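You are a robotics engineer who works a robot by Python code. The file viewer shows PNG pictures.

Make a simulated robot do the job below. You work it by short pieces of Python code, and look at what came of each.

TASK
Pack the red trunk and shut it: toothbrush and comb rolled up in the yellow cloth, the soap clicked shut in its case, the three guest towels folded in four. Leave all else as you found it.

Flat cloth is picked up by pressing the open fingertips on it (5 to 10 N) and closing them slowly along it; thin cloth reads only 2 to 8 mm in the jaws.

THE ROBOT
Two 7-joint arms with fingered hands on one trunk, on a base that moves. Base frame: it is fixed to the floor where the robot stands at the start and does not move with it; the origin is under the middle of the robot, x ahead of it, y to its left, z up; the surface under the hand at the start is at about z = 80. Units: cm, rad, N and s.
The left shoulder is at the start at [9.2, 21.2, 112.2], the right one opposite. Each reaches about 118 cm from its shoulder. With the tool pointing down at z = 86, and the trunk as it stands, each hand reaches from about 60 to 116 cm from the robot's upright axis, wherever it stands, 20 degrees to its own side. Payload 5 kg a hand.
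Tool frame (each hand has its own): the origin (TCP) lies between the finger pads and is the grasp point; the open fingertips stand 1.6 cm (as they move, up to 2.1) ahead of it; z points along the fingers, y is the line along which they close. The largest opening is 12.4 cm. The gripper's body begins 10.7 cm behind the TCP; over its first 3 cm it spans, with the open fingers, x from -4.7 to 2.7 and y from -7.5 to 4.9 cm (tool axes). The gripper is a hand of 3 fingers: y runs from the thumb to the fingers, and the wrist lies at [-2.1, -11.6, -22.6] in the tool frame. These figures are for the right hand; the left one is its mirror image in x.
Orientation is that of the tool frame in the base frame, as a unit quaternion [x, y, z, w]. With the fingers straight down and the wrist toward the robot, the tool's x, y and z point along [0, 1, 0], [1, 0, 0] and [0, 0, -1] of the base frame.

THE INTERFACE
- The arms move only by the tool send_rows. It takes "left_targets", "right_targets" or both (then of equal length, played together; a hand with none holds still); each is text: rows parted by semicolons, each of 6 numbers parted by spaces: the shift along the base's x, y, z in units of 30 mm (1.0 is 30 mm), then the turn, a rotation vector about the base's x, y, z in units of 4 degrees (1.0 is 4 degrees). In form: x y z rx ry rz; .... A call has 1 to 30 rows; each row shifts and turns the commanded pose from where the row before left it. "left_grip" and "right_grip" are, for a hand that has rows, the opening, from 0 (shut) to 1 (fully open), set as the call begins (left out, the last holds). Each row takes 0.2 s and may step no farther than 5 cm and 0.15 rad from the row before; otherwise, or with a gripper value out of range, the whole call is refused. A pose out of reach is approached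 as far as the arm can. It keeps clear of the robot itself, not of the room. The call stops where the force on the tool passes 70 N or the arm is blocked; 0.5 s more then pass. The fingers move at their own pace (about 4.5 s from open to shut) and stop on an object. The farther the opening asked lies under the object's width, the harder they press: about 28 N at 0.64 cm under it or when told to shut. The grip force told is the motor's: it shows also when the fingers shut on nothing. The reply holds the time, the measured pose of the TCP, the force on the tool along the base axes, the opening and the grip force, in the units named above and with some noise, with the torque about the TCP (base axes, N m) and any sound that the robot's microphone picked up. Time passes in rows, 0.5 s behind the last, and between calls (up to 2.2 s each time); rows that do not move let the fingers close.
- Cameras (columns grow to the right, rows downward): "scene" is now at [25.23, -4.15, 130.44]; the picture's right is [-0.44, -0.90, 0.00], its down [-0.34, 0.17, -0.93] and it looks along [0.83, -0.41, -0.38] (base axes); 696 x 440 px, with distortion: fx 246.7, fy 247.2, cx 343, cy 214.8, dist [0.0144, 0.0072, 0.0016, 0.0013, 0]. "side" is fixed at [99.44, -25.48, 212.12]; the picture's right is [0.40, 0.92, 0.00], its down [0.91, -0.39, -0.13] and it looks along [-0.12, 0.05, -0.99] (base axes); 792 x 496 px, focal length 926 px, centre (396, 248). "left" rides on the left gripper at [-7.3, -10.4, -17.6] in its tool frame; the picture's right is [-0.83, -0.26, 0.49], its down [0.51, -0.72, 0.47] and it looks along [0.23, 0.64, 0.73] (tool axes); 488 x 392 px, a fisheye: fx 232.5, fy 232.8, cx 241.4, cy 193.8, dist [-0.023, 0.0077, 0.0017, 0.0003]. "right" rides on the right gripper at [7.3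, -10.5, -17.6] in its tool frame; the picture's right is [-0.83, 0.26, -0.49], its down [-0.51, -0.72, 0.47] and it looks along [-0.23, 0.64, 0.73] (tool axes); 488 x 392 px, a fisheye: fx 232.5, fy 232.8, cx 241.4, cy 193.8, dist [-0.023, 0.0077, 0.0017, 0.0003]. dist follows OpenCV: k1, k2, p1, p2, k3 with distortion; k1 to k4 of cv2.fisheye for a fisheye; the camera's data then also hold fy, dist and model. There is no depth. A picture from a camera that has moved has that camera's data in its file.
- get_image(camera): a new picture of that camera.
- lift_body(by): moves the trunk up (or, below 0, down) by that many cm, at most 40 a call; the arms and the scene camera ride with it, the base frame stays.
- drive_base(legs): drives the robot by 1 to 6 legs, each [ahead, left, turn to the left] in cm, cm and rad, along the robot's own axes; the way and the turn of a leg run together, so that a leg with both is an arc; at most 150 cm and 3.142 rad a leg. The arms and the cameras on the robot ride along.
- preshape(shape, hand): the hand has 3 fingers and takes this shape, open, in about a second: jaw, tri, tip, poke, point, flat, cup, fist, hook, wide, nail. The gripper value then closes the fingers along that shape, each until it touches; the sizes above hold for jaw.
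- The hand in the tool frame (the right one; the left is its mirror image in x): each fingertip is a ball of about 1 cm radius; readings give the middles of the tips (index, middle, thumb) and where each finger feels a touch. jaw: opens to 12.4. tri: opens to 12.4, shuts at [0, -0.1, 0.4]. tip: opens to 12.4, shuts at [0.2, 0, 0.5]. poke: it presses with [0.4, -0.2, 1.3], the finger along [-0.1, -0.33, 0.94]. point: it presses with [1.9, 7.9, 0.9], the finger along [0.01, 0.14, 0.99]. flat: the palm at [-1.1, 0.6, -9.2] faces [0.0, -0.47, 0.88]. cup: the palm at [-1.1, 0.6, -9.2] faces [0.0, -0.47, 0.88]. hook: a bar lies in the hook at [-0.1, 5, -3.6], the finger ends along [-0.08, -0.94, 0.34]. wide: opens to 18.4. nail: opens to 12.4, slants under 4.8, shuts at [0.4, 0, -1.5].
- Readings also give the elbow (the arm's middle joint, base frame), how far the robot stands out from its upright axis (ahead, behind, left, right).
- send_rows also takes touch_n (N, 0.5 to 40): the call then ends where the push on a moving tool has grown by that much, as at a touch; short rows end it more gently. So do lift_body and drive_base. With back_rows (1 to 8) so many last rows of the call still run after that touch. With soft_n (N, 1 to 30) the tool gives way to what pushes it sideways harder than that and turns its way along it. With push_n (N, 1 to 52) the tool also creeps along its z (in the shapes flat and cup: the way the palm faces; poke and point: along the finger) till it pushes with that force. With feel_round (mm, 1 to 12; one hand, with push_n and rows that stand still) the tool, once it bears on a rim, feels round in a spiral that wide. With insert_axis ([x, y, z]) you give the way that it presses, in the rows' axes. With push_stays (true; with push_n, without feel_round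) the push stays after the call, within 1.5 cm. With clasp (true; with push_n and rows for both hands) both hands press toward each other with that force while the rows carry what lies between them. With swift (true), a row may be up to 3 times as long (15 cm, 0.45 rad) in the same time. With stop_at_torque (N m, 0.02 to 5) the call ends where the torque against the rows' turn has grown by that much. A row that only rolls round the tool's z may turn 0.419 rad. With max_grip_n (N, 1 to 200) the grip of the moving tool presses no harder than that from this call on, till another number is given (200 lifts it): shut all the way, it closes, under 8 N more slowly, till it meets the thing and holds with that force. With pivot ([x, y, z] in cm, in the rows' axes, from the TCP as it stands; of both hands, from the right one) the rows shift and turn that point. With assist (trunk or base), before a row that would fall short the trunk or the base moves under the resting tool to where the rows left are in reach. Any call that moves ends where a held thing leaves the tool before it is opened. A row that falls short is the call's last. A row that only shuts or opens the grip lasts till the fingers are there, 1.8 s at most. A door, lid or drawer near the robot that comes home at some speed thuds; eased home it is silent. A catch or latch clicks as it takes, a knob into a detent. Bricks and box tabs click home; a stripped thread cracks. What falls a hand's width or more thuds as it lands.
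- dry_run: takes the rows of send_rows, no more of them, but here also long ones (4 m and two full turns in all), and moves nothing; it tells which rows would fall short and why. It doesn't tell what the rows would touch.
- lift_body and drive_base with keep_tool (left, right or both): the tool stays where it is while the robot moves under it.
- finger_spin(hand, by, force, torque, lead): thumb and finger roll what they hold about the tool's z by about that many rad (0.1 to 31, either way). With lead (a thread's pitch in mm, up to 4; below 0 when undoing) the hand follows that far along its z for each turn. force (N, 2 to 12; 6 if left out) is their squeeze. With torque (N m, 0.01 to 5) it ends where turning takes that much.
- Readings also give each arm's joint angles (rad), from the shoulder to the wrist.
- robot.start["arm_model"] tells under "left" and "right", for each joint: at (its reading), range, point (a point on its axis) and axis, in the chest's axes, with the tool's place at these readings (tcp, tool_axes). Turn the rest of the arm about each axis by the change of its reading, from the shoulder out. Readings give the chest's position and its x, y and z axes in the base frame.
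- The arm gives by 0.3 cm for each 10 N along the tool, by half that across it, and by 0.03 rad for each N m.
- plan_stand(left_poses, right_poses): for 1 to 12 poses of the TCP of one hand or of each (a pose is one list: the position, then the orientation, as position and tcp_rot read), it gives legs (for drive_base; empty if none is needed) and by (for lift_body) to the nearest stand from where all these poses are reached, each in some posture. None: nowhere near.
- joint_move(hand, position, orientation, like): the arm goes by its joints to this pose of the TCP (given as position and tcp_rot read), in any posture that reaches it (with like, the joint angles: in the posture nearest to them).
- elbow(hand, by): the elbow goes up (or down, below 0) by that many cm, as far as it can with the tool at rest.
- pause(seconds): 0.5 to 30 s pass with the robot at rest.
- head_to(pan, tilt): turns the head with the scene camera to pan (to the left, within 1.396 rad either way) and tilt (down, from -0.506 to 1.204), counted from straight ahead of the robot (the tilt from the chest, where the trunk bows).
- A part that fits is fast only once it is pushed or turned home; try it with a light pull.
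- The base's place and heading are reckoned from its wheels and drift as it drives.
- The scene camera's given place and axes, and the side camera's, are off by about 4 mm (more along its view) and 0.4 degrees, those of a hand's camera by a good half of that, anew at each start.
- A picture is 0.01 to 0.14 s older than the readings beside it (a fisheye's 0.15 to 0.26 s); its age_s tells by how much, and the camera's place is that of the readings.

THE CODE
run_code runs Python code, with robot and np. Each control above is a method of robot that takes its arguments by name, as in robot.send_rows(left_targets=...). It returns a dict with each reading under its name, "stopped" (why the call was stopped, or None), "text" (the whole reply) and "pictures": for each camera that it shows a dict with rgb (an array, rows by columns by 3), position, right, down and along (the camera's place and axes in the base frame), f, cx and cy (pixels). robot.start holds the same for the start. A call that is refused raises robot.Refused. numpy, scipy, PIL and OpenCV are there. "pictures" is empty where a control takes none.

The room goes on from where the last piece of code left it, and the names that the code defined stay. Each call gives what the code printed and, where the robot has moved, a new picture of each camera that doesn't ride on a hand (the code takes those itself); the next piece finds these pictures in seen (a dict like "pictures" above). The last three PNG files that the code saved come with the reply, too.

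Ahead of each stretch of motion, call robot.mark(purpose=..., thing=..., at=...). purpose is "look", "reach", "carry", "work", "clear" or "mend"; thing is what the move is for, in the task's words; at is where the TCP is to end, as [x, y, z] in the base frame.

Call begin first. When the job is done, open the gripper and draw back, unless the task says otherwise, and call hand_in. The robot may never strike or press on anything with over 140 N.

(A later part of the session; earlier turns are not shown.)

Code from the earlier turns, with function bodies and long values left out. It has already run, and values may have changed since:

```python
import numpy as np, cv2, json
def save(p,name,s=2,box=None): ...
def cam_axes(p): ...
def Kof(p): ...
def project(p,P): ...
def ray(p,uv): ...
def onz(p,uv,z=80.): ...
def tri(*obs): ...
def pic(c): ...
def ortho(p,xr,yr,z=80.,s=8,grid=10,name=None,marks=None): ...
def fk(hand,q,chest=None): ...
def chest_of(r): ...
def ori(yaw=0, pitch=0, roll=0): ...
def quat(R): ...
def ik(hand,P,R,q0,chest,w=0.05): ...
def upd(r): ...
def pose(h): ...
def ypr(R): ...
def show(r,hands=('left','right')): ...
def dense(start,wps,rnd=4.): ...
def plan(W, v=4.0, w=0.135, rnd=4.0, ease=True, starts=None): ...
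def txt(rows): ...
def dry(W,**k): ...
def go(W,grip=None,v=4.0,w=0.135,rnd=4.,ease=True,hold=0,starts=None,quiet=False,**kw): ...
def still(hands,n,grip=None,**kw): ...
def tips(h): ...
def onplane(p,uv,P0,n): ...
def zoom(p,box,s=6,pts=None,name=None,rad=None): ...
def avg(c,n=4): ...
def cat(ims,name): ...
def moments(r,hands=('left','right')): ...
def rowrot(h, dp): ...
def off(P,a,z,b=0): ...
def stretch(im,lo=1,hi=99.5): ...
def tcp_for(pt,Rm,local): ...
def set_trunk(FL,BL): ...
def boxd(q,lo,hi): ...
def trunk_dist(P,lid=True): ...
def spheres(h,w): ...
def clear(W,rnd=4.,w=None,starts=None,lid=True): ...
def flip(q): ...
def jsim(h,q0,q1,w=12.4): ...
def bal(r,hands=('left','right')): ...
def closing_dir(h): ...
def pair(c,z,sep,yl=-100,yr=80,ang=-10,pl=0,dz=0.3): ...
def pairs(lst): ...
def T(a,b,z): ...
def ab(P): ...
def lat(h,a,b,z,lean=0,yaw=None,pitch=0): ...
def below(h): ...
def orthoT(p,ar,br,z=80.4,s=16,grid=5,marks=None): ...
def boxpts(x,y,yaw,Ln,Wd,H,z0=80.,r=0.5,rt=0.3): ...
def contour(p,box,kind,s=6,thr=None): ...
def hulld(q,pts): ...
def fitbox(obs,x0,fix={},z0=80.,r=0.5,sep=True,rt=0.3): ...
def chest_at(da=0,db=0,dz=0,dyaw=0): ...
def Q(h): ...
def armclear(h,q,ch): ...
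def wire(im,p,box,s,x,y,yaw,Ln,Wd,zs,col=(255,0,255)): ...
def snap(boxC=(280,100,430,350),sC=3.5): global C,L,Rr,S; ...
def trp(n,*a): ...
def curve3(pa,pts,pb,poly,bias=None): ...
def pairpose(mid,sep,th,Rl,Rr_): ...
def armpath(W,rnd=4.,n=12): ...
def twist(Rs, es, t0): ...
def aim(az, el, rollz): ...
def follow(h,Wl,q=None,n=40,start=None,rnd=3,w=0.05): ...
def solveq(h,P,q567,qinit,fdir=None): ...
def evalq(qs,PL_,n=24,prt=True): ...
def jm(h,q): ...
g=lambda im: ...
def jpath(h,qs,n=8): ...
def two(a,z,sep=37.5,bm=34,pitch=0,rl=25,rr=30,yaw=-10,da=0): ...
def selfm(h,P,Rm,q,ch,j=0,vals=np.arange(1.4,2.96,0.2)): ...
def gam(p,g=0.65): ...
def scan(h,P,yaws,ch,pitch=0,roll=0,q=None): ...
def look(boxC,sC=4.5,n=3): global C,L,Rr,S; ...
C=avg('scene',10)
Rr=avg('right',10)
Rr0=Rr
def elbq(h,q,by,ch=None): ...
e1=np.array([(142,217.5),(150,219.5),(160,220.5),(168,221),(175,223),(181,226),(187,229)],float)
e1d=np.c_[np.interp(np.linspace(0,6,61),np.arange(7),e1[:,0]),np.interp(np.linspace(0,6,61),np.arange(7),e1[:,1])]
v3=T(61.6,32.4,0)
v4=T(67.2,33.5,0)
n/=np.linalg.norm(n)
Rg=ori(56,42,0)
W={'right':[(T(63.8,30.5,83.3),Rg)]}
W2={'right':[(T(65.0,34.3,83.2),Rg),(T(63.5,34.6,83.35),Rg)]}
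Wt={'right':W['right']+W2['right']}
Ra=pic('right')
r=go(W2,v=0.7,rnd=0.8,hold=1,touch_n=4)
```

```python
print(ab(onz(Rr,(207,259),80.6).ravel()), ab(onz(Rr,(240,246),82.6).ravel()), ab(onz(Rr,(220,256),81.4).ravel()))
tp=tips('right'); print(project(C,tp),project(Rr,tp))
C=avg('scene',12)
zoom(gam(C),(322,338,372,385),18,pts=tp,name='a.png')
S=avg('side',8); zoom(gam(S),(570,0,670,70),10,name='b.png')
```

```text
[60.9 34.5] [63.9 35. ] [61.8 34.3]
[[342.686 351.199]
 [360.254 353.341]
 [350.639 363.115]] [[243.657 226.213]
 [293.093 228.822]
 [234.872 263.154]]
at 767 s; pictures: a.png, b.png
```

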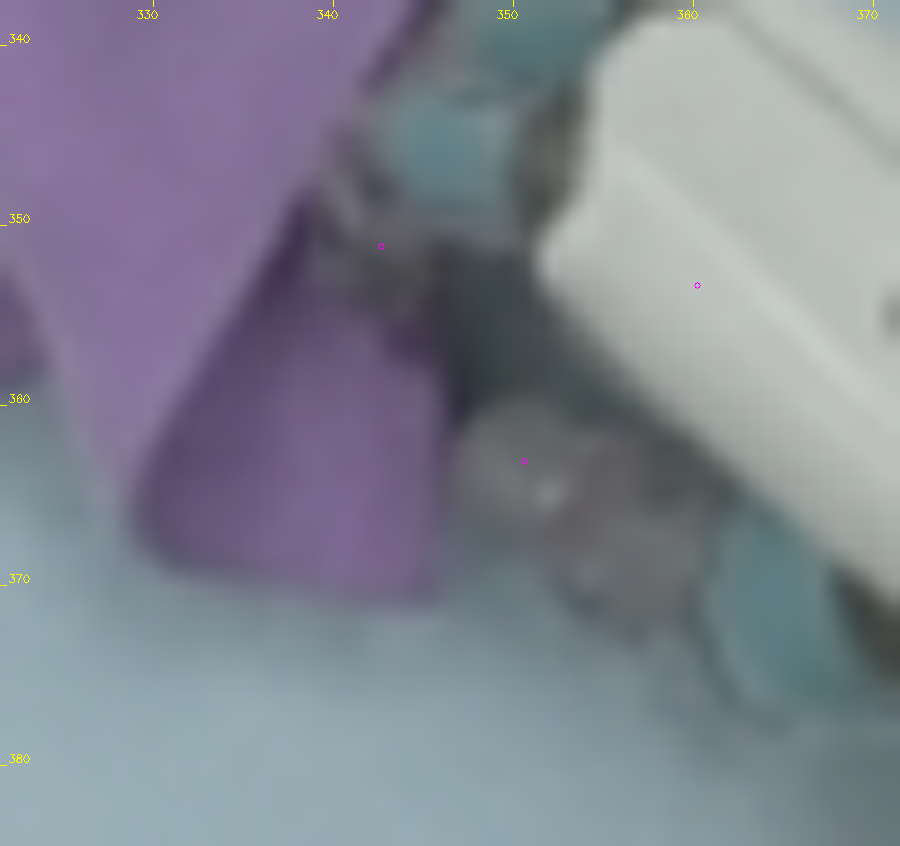

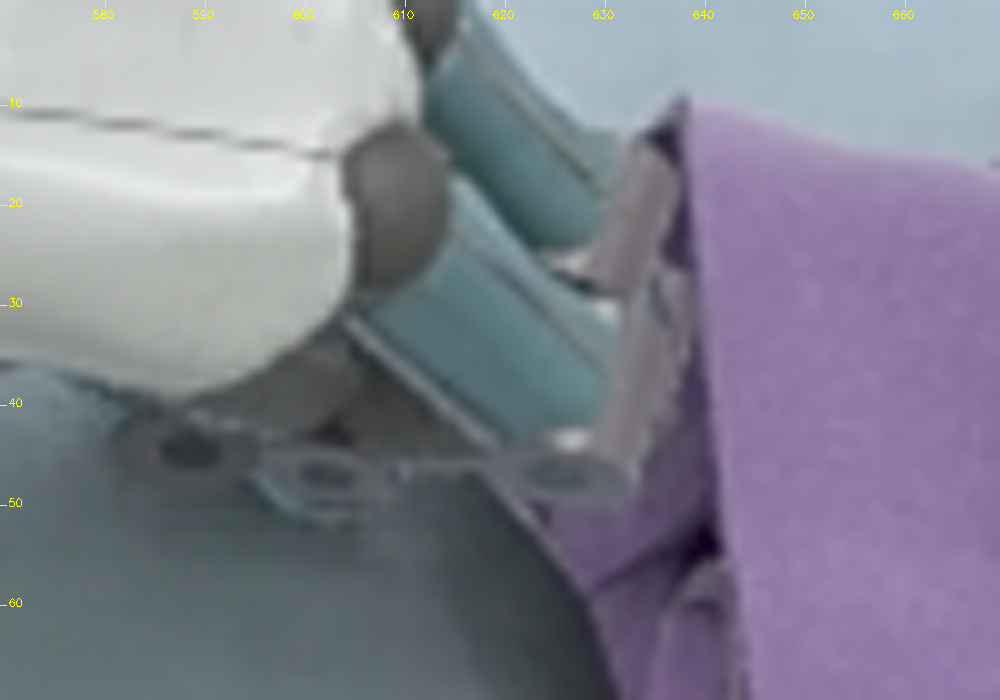

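```python
Rr=avg('right',12); zoom(gam(Rr),(195,215,265,275),14,name='c.png')
a4=onz(S,(628,58),83.3).ravel()-onz(S,(614.5,67),83.3).ravel(); print(ab(a4))
v3=T(60.9,34.5,0); v4=T(67.2,33.5,0)+a4*[1,1,0]; n=np.cross(v4-v3,[0,0,1]); n/=np.linalg.norm(n)
for uv in ((207,259),(220,256),(235,248),(240,246),(250,243)):
    d=ray(Rr,uv)[0]; X=Rr['position']+d*((v3-Rr['position'])@n)/(d@n); print(ab(X),X[2].round(1))
for uv in ((638,10),(640,40),(643,70)): print(ab(onz(S,uv,84.6).ravel()))
# table front edge by the right camera
pts=[]
g=Rr['rgb'].astype(float)
for y in range(200,380,20):
    row=g[y,20:160,2]-g[y,20:160,0]; k=np.argmax(np.diff(cv2.GaussianBlur(row[None],(5,1),0)[0])); pts.append(ab(onz(Rr,(20+k+.5,y),80.3).ravel()))
print(np.array(pts))
```

```text
[-0.8  2.2]
[60.9 34.5] 80.6
[62.3 34.8] 81.1
[63.6 35.1] 82.2
[64.1 35.2] 82.5
[65.3 35.5] 83.0
[60.8 37.8]
[65.2 36.9]
[69.5 36.2]
[[47.6 36. ]
 [47.7 33.2]
 [47.7 31. ]
 [47.7 29.3]
 [47.7 27.9]
 [47.7 26.7]
 [47.8 25.6]
 [48.2 24.8]
 [48.8 24.1]]
at 767 s; pictures: c.png
```

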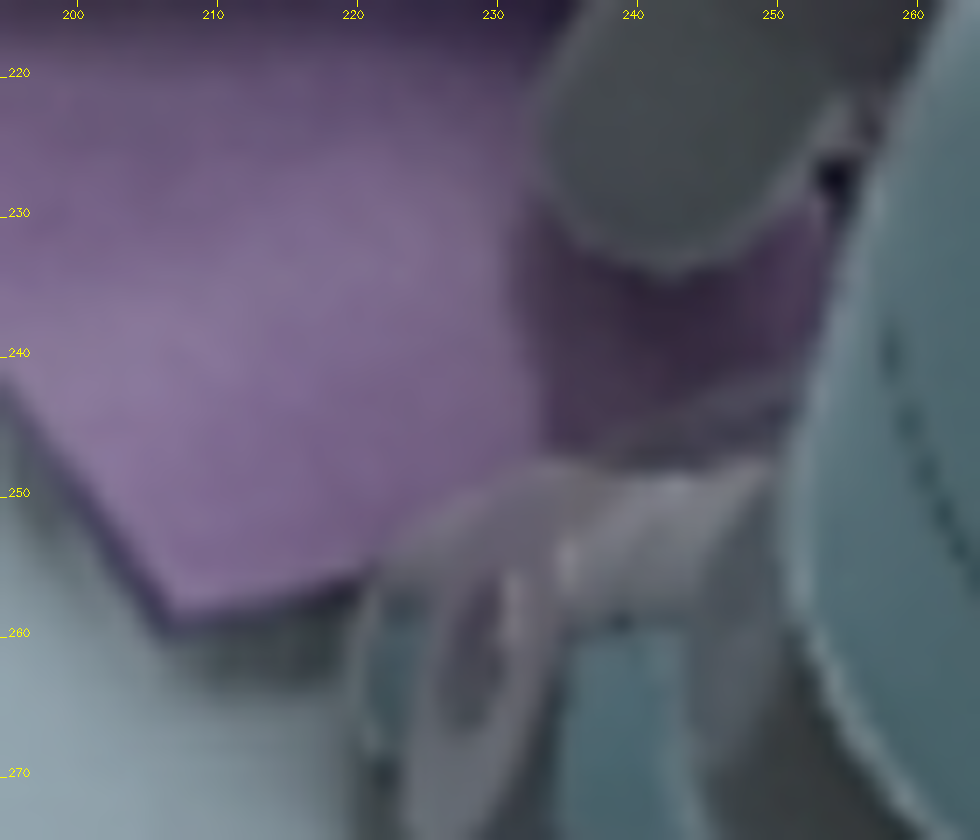

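```python
S=avg('side',10); L=avg('left',8)
zoom(gam(Rr),(160,165,265,270),9,name='c.png')
zoom(gam(S),(610,0,720,70),10,name='b.png')
zoom(gam(L),(255,245,365,340),9,name='a.png')
trp('bend outer',(Rr,(183.5,220)),(C,(328.3,365.5)))
trp('bend top',(Rr,(192,204)),(S,(638,10)))
trp('tip',(Rr,(207,259)),(C,(345.5,371)))
for uv in ((186,232),(195,245)): print(ab(onz(Rr,uv,80.7).ravel()))
for uv in ((638,10),(650,13.5),(660,15.5),(675,18)): print(ab(onz(S,uv,83.2).ravel()))
```

```text
bend outer [59.9 39.6] 81.3 [0.17 0.17]
bend top [59.8 38.8] 83.1 [0.58 0.58]
tip [60.6 34.2] 80.8 [0.04 0.04]
[59.9 38.3]
[60.2 36.2]
[60.3 38.3]
[61.2 39.9]
[61.9 41.2]
[62.7 43.2]
at 767 s; pictures: c.png, b.png, a.png
```

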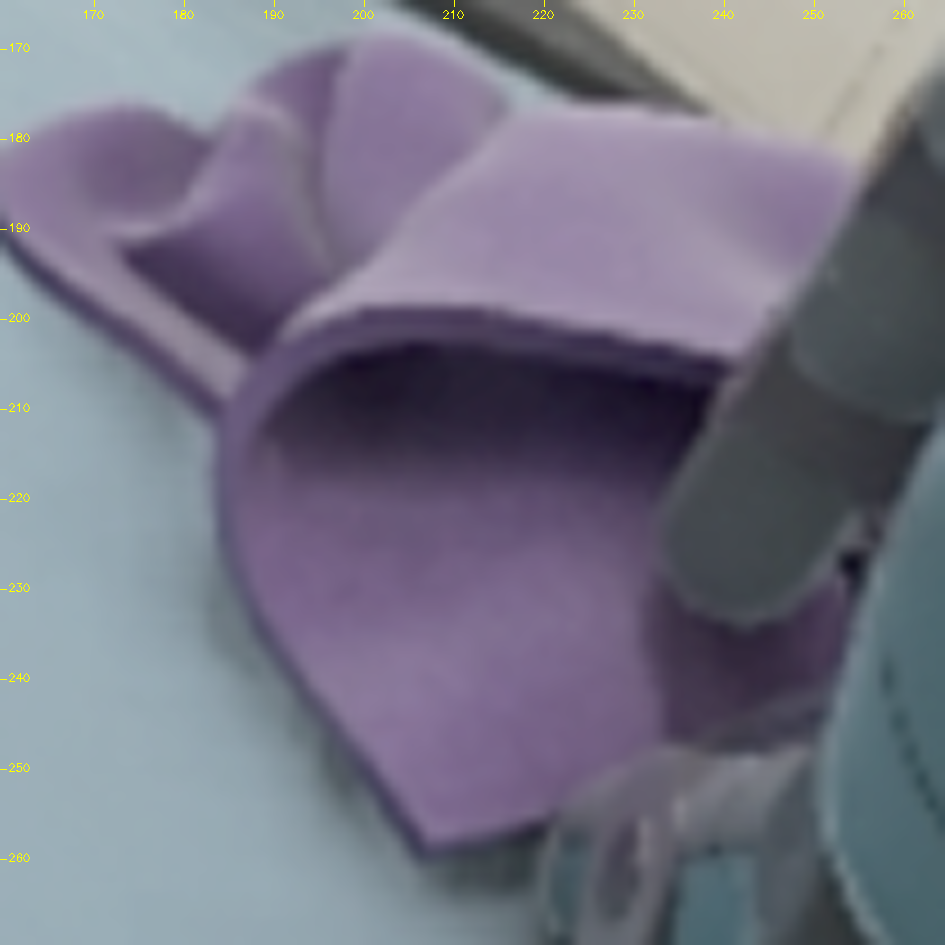

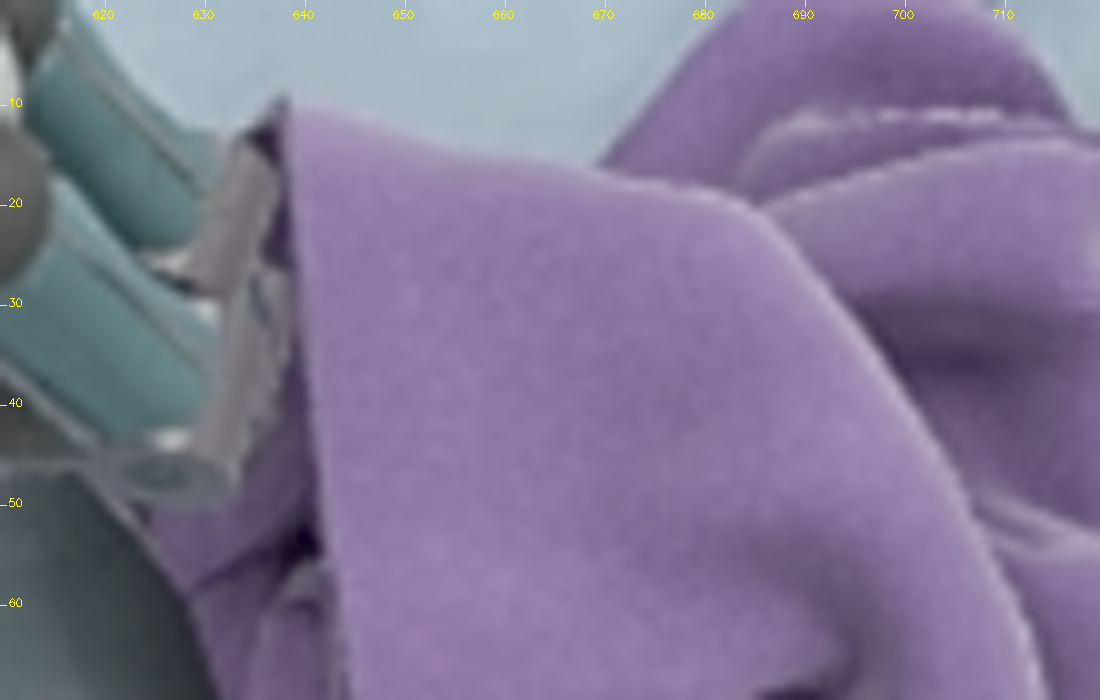

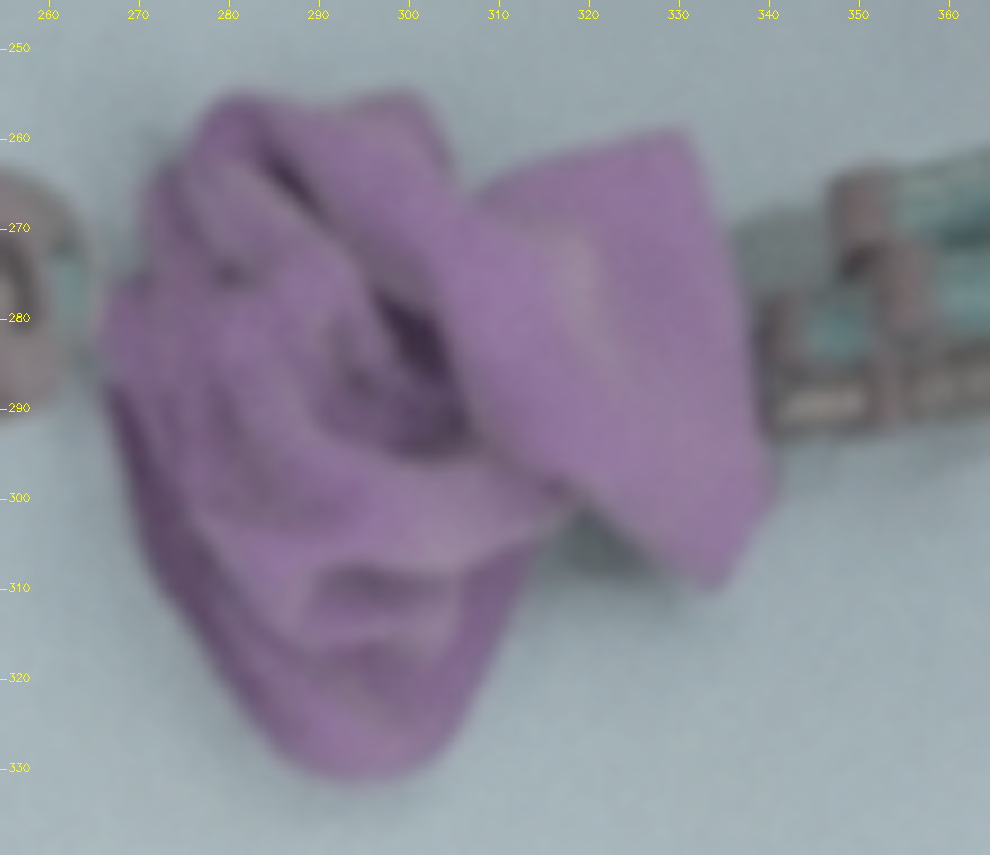

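```python
def tcp_for(h,Pidx,Rm,w):
    return Pidx-Rm@np.array([0.14 if h=='right' else -0.14,w/2+0.92,0.47])
for yw,pit in ((25,48),(35,48),(20,40)):
    R1=ori(45,-3,0); R2=ori(yw,-3,0); R3=ori(yw,pit,0)
    Wl=[(tcp_for('right',T(63,36.5,86),ori(50,15,0),3),ori(50,15,0)),(tcp_for('right',T(62.9,37.2,81.5),R1,3),R1),(tcp_for('right',T(48.2,35,81.5),R2,3),R2),(tcp_for('right',T(48.2,35,81.5),R3,3),R3)]
    W={'right':Wl}; print(yw,pit); o=plan(W,rnd=0); print(robot.dry_run(right_targets=txt(o['right']))['text'].split('\n')[0]); print(armpath(W,rnd=0)); print(follow('right',Wl,n=9,rnd=0)[2::2].round(1))
```

```text
25 48
every row is in reach
{'right': (4.1, np.float64(0.0), 0.0, [-7.0, -10.0, 89.0], [-0.1, 0.2, -0.7, 1.9, -0.8, -0.2, 0.8])}
[[  1.    0.8   0.4  -1.    1.8   0.7  -0.9   0.    0.   27.8 -23.6  98.6]
 [  2.    0.9   0.2  -1.    1.6   0.6  -1.2   0.1   0.   32.3 -18.3  99.7]
 [  3.    0.6   0.3  -1.1   2.    0.2  -1.4   0.6   0.   21.2 -18.   93.1]
 [  4.    0.3   0.4  -1.1   1.9  -1.2  -0.5   1.5   0.    5.3 -23.3  91.2]]
35 48
every row is in reach
{'right': (4.1, np.float64(0.0), 0.0, [-2.0, -17.0, 90.0], [0.1, 0.3, -0.7, 1.9, -0.3, -0.1, 0.4])}
[[  1.    0.8   0.4  -1.    1.8   0.7  -0.9   0.    0.   27.8 -23.6  98.6]
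 [  2.    0.9   0.2  -1.    1.6   0.6  -1.2   0.1   0.   32.3 -18.3  99.7]
 [  3.    0.6   0.3  -1.1   2.    0.3  -1.4   0.5   0.   22.7 -20.2  94.4]
 [  4.    0.1   0.3  -0.8   1.9  -0.4  -0.1   0.5   0.   -1.9 -17.9  89.7]]
20 40
every row is in reach
{'right': (4.1, np.float64(0.0), 0.0, [0.0, -17.0, 89.0], [0.1, 0.3, -0.9, 2.0, -0.9, -0.6, 1.0])}
[[  1.    0.8   0.4  -1.    1.8   0.7  -0.9   0.    0.   27.8 -23.6  98.6]
 [  2.    0.9   0.2  -1.    1.6   0.6  -1.2   0.1   0.   32.3 -18.3  99.7]
 [  3.    0.6   0.2  -1.1   2.    0.1  -1.5   0.7   0.   20.7 -16.9  92.5]
 [  4.    0.3   0.4  -1.1   2.   -0.9  -0.7   1.2   0.    6.2 -21.9  90.8]]
at 767 s; pictures: scene, side
```

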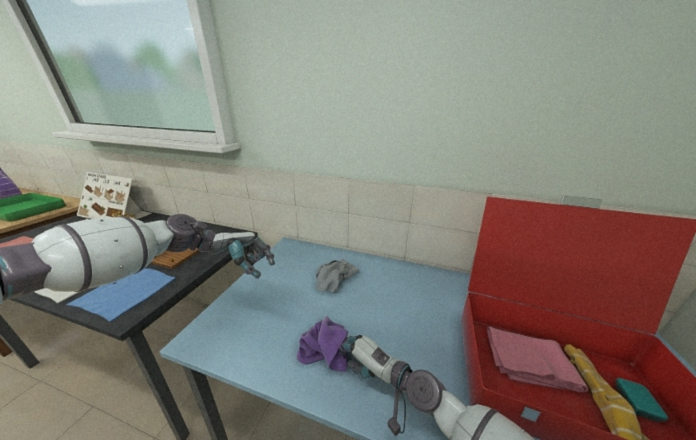

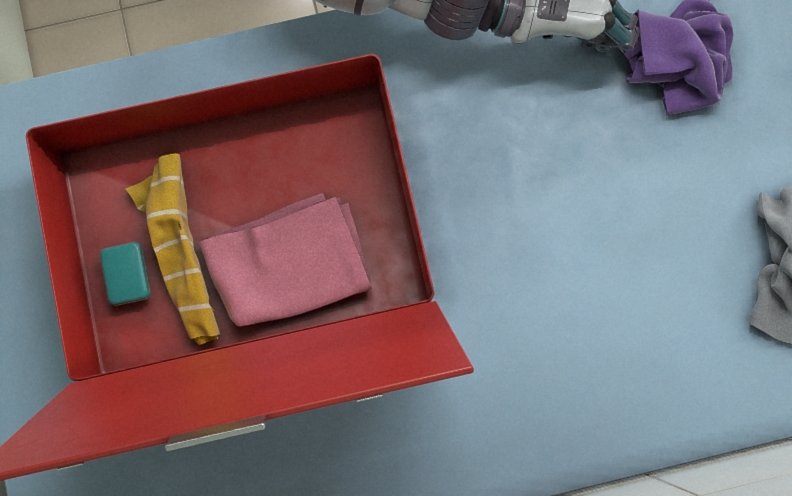

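```python
R1=ori(45,-3,0)
robot.mark(purpose='reach',thing='purple guest towel',at=[float(x) for x in tcp_for('right',T(62.9,37.2,81.5),R1,3)])
W={'right':[(tcp_for('right',T(63.3,35.8,87),ori(52,22,0),3),ori(52,22,0)),(tcp_for('right',T(62.9,37.1,87),R1,3),R1),(tcp_for('right',T(62.9,37.1,82.6),R1,3),R1)]}
r=go(W,v=1.5,w=0.12,rnd=1.2,grip={'right':3.0})
r=still(('right',),9,push_n=5)
print([ (ab(t),t[2].round(1)) for t in tips('right')])
look((300,320,420,410),8,n=4)
zoom(gam(Rr),(170,170,300,300),6,name='c.png')
```

```text
t 769.7 stopped: None
  right [66.82, 23.88, 83.33] ypr [45.1 -2.6  0.2] F [0.1, 0.2, 1.1] w 3.13 gf 0.1 elb [32.29, -18.28, 99.7]
  > right joints allow a turn about the tool's z of: [2.094, -3.142]
t 771.9 stopped: None
  right [66.82, 23.88, 82.89] ypr [45.1 -2.3  0.1] F [0.2, -0.1, 4.3] w 3.02 gf 0.0 elb [32.1, -18.3, 99.62]
  > left_mean force: [-0.73, -0.09, 0.33]
  > right_mean force: [0.08, 0.36, 2.8]
  > right joints allow a turn about the tool's z of: [2.094, -3.142]
[(array([63. , 37.2]), np.float64(82.3)), (array([62.6, 34.3]), np.float64(88.5)), (array([60.1, 33. ]), np.float64(82.7))]
at 772 s; pictures: scene, side, a.png, b.png, c.png
```

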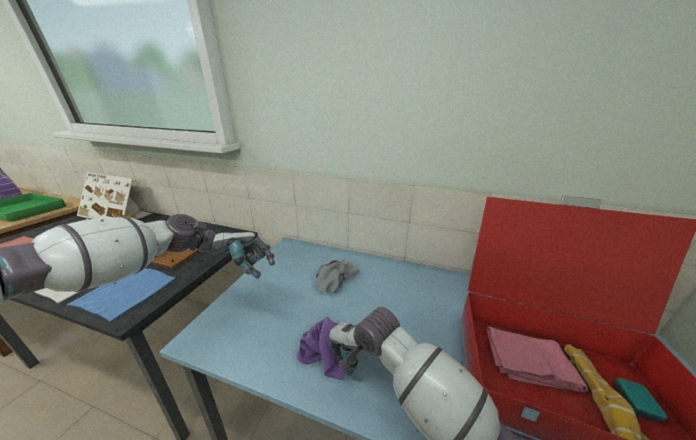

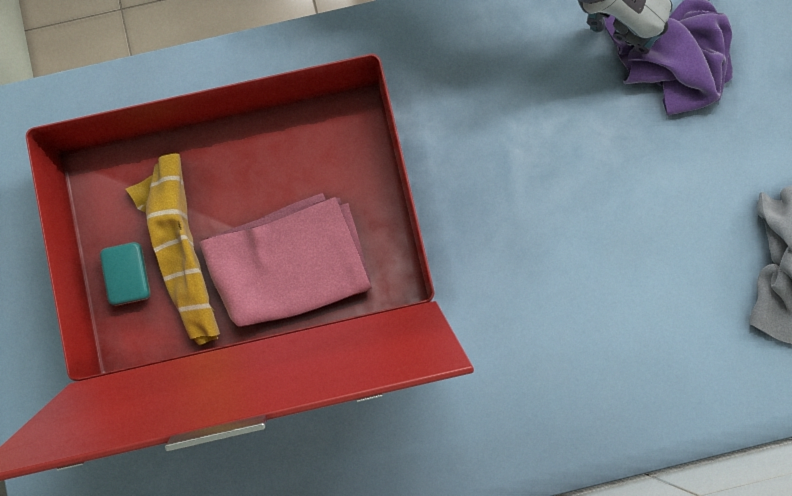

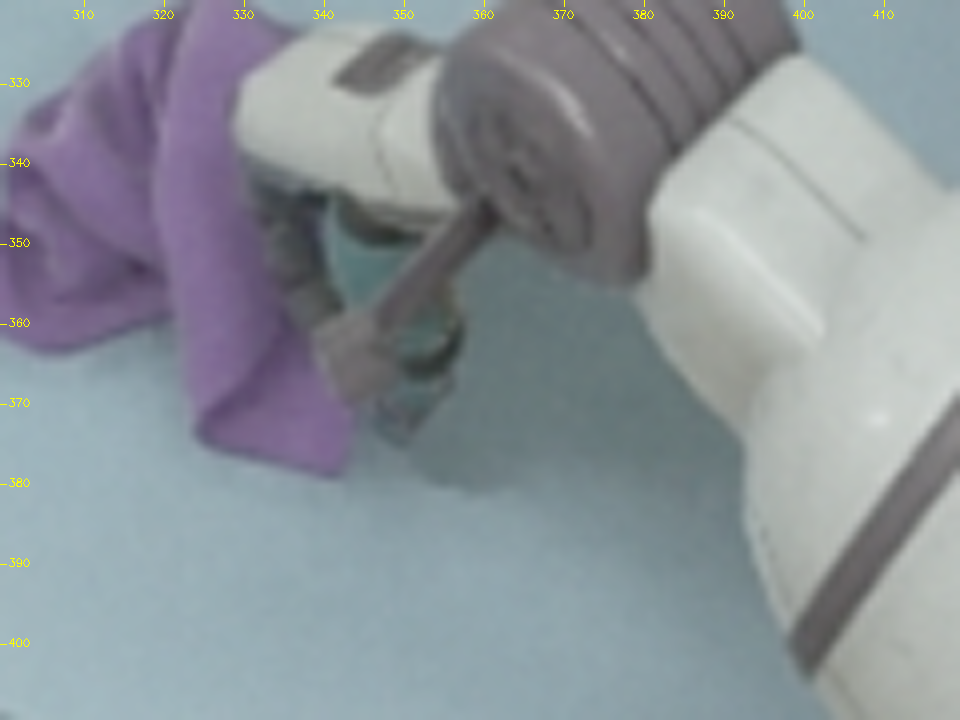

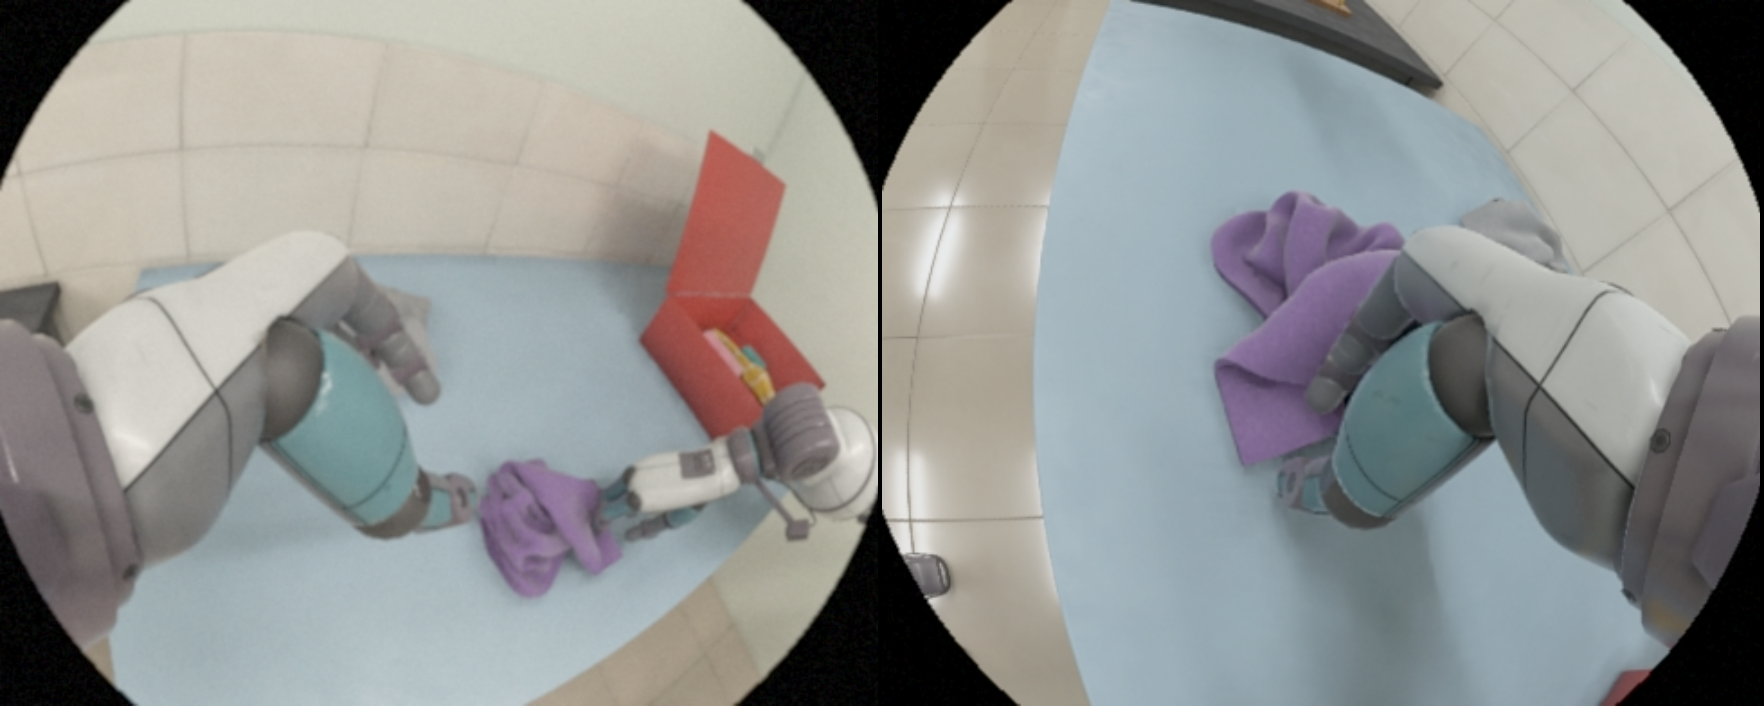

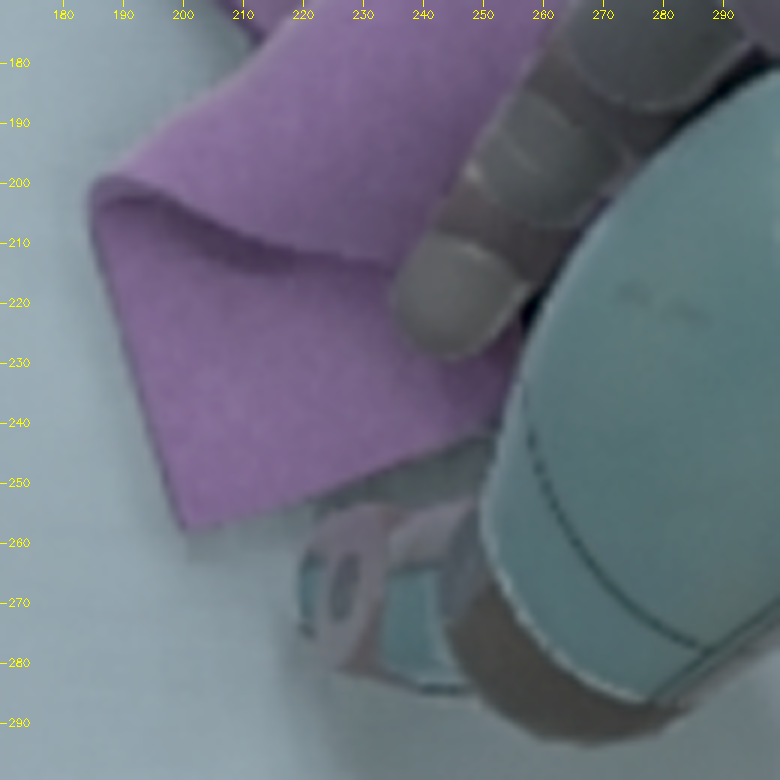

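```python
tipP=onz(Rr,(200.5,258),80.6).ravel(); print(ab(tipP), ab(onz(Rr,(185,207),81).ravel()), ab(onz(Rr,(250,242),81.8).ravel()))
def edge_a(p,ys,xr=(20,200),z=80.2):
    g=p['rgb'].astype(float); pts=[]
    for y in ys:
        row=g[y,xr[0]:xr[1],2]-g[y,xr[0]:xr[1],0]; k=np.argmax(np.diff(cv2.GaussianBlur(row[None],(5,1),0)[0])); pts.append(ab(onz(p,(xr[0]+k+.5,y),z).ravel()))
    return np.array(pts)
print(edge_a(Rr,range(140,330,40)))
p,Rm=pose('right'); d=49.3-63.0
robot.mark(purpose='carry',thing='purple guest towel',at=[float(x) for x in p+T(d,0,0)])
r=go({'right':[(p+T(d,-1,0),Rm)]},v=1.0,push_n=5)
print([ (ab(t),t[2].round(1)) for t in tips('right')])
look((260,350,380,440),8,n=4)
zoom(gam(Rr),(150,160,300,300),6,name='c.png')
```

```text
[58.1 34.6] [57.4 39.7] [63.2 35.3]
[[47.5 47.9]
 [47.5 43. ]
 [47.5 39. ]
 [47.6 35.4]
 [47.7 32. ]]
t 775.5 stopped: None
  right [53.24, 25.25, 82.67] ypr [45.  -2.2 -0. ] F [1.9, 0.6, 5.8] w 2.81 gf 0.0 elb [24.8, -20.69, 95.71]
  > right joints allow a turn about the tool's z of: [1.92, -3.665]
[(array([49.4, 36.1]), np.float64(81.9)), (array([49. , 33.3]), np.float64(88.3)), (array([46.5, 32. ]), np.float64(82.5))]
at 776 s; pictures: scene, side, a.png, b.png, c.png
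```

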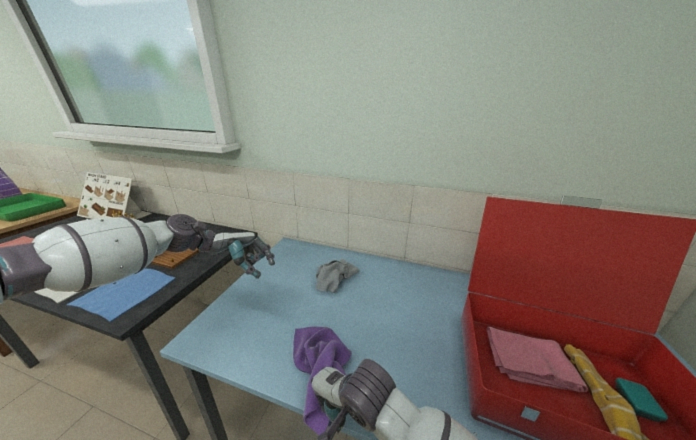

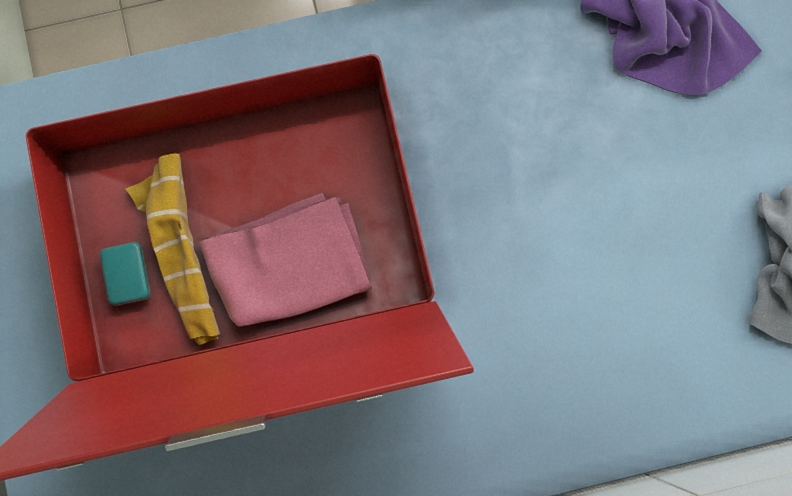

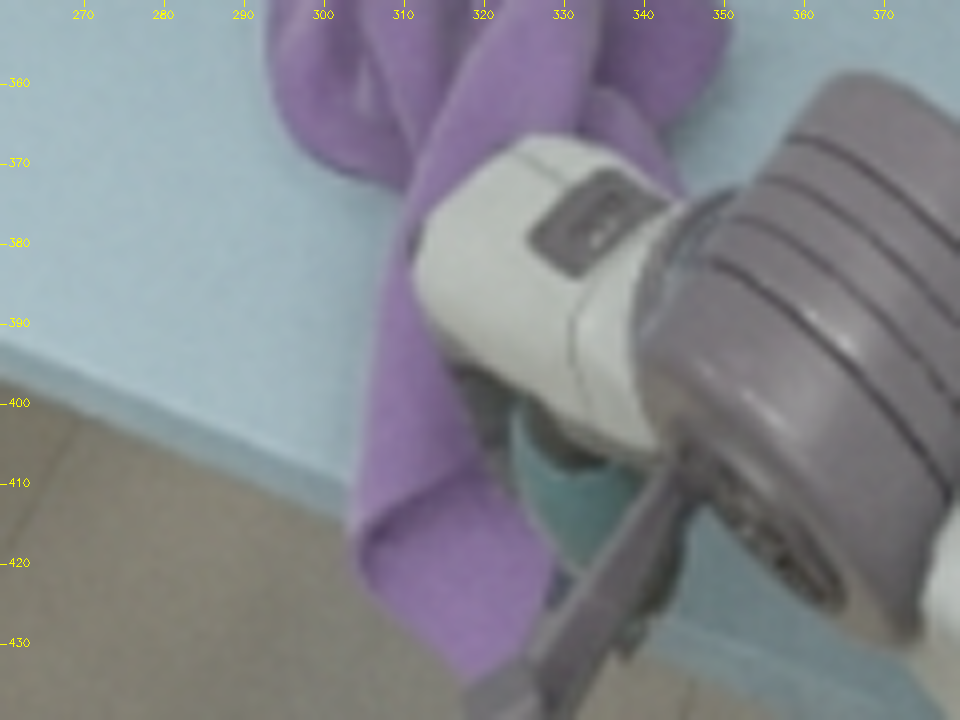

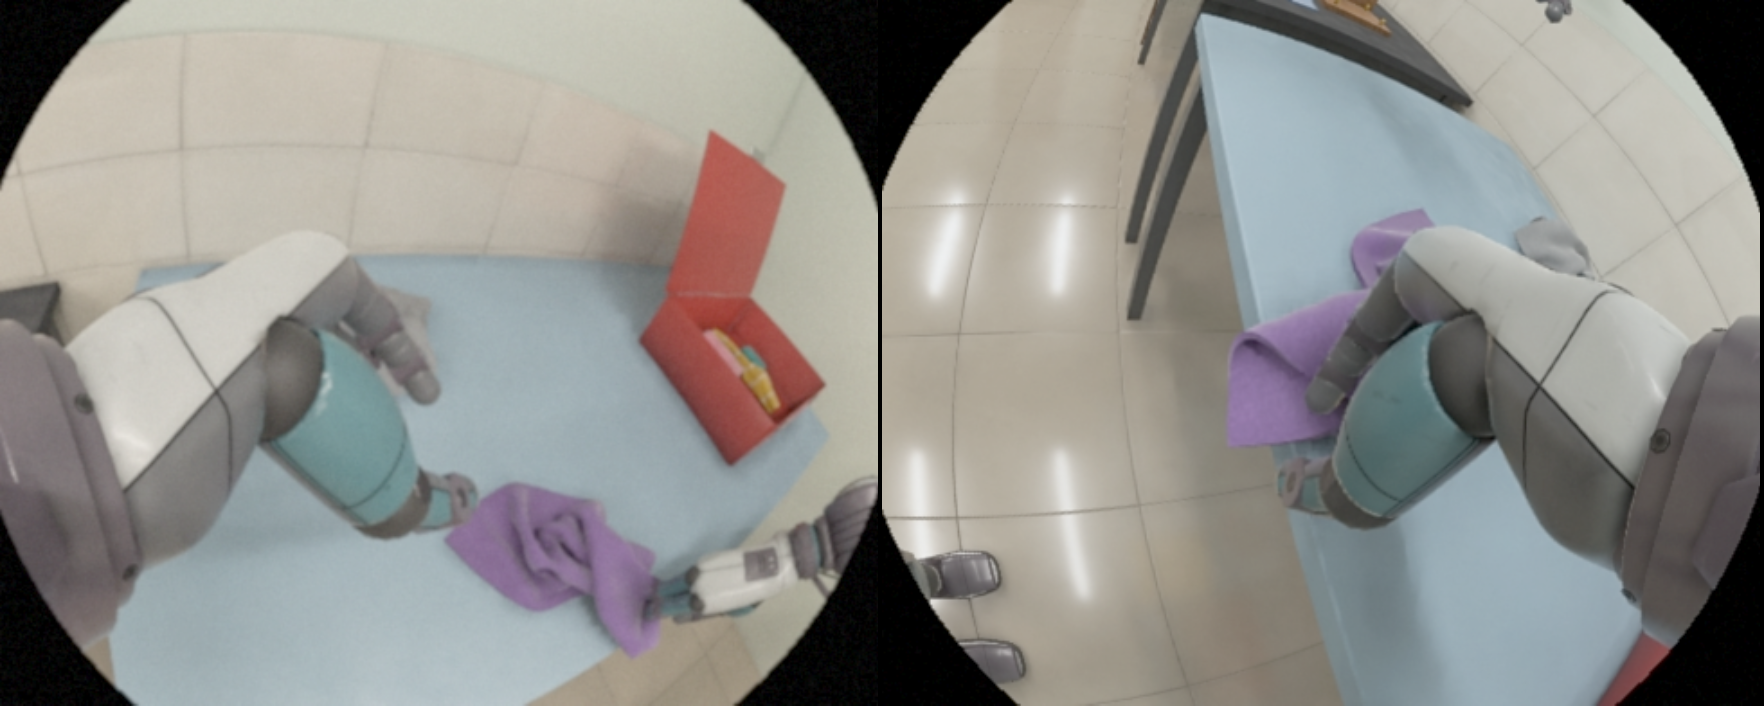

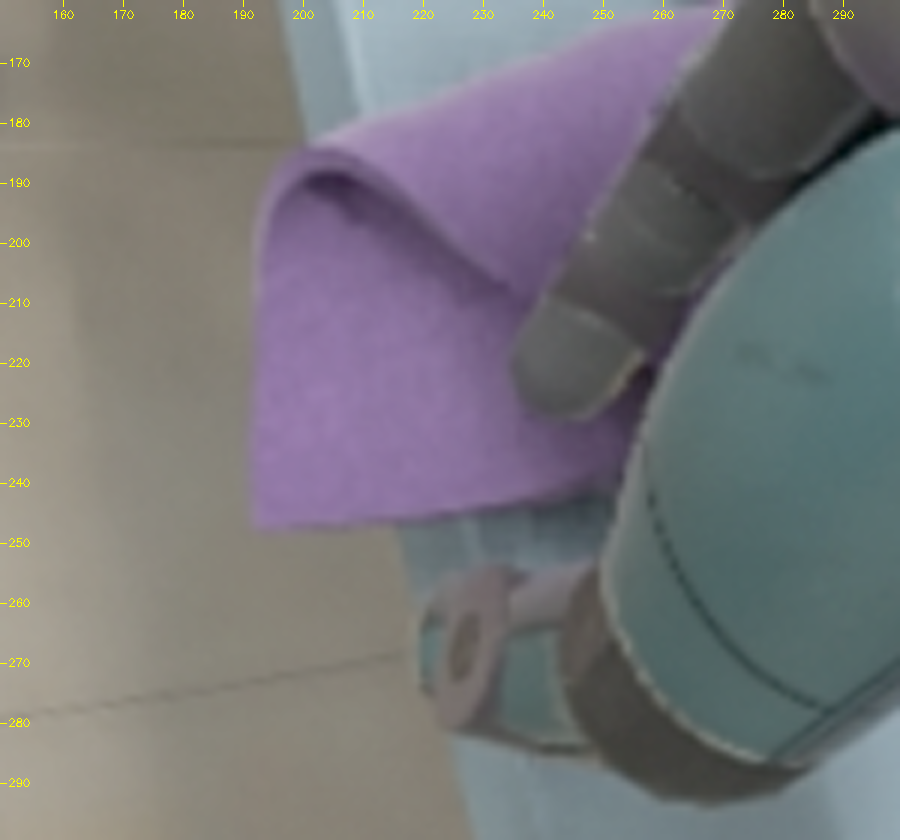

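```python
Rr1=Rr
tipP=onz(Rr,(191,248),80.4).ravel(); print(ab(tipP),ab(onz(Rr,(193,200),81).ravel()),ab(onz(Rr,(225,245.5),80.6).ravel()))
Rg=ori(35,50,0)
def pc(P,Rm): return (P-0.4*Rm[:,2],Rm)
W={'right':[pc(T(45.8,32.3,84.3),ori(42,18,0)),pc(T(42.6,32.3,81.0),Rg)]}
Wt={'right':W['right']+[pc(T(45.7,36.2,80.6),Rg)]}
o=plan(Wt,rnd=1); print(robot.dry_run(right_targets=txt(o['right']))['text'].split('\n')[0]); print(armpath(Wt))
robot.mark(purpose='reach',thing='purple guest towel',at=[float(x) for x in T(45.7,36.2,80.8)])
r=go(W,v=1.5,w=0.12,rnd=1.2,grip={'right':3.4},hold=1)
print([ (ab(t),t[2].round(1)) for t in tips('right')])
look((260,350,380,440),8,n=4)
zoom(gam(Rr),(150,160,300,300),6,name='c.png')
```

```text
[43.8 34.7] [44.7 39.3] [47.3 34.5]
every row is in reach
{'right': (12.9, np.float64(3.0), 0.0, [-4.0, -15.0, 89.0], [0.0, 0.3, -0.7, 1.9, -0.3, -0.1, 0.4])}
t 778.2 stopped: None
  right [47.22, 24.26, 81.05] ypr [35.3 49.6 -0.1] F [-0.1, 1.7, 0.1] w 3.42 gf 0.2 elb [-7.2, -17.92, 90.7]
  > right joints allow a turn about the tool's z of: [0.175, -5.061]
[(array([43.7, 33.6]), np.float64(82.7)), (array([40., 28.]), np.float64(84.4)), (array([41.2, 31. ]), np.float64(78.7))]
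at 778 s; pictures: scene, side, a.png, b.png, c.png
```

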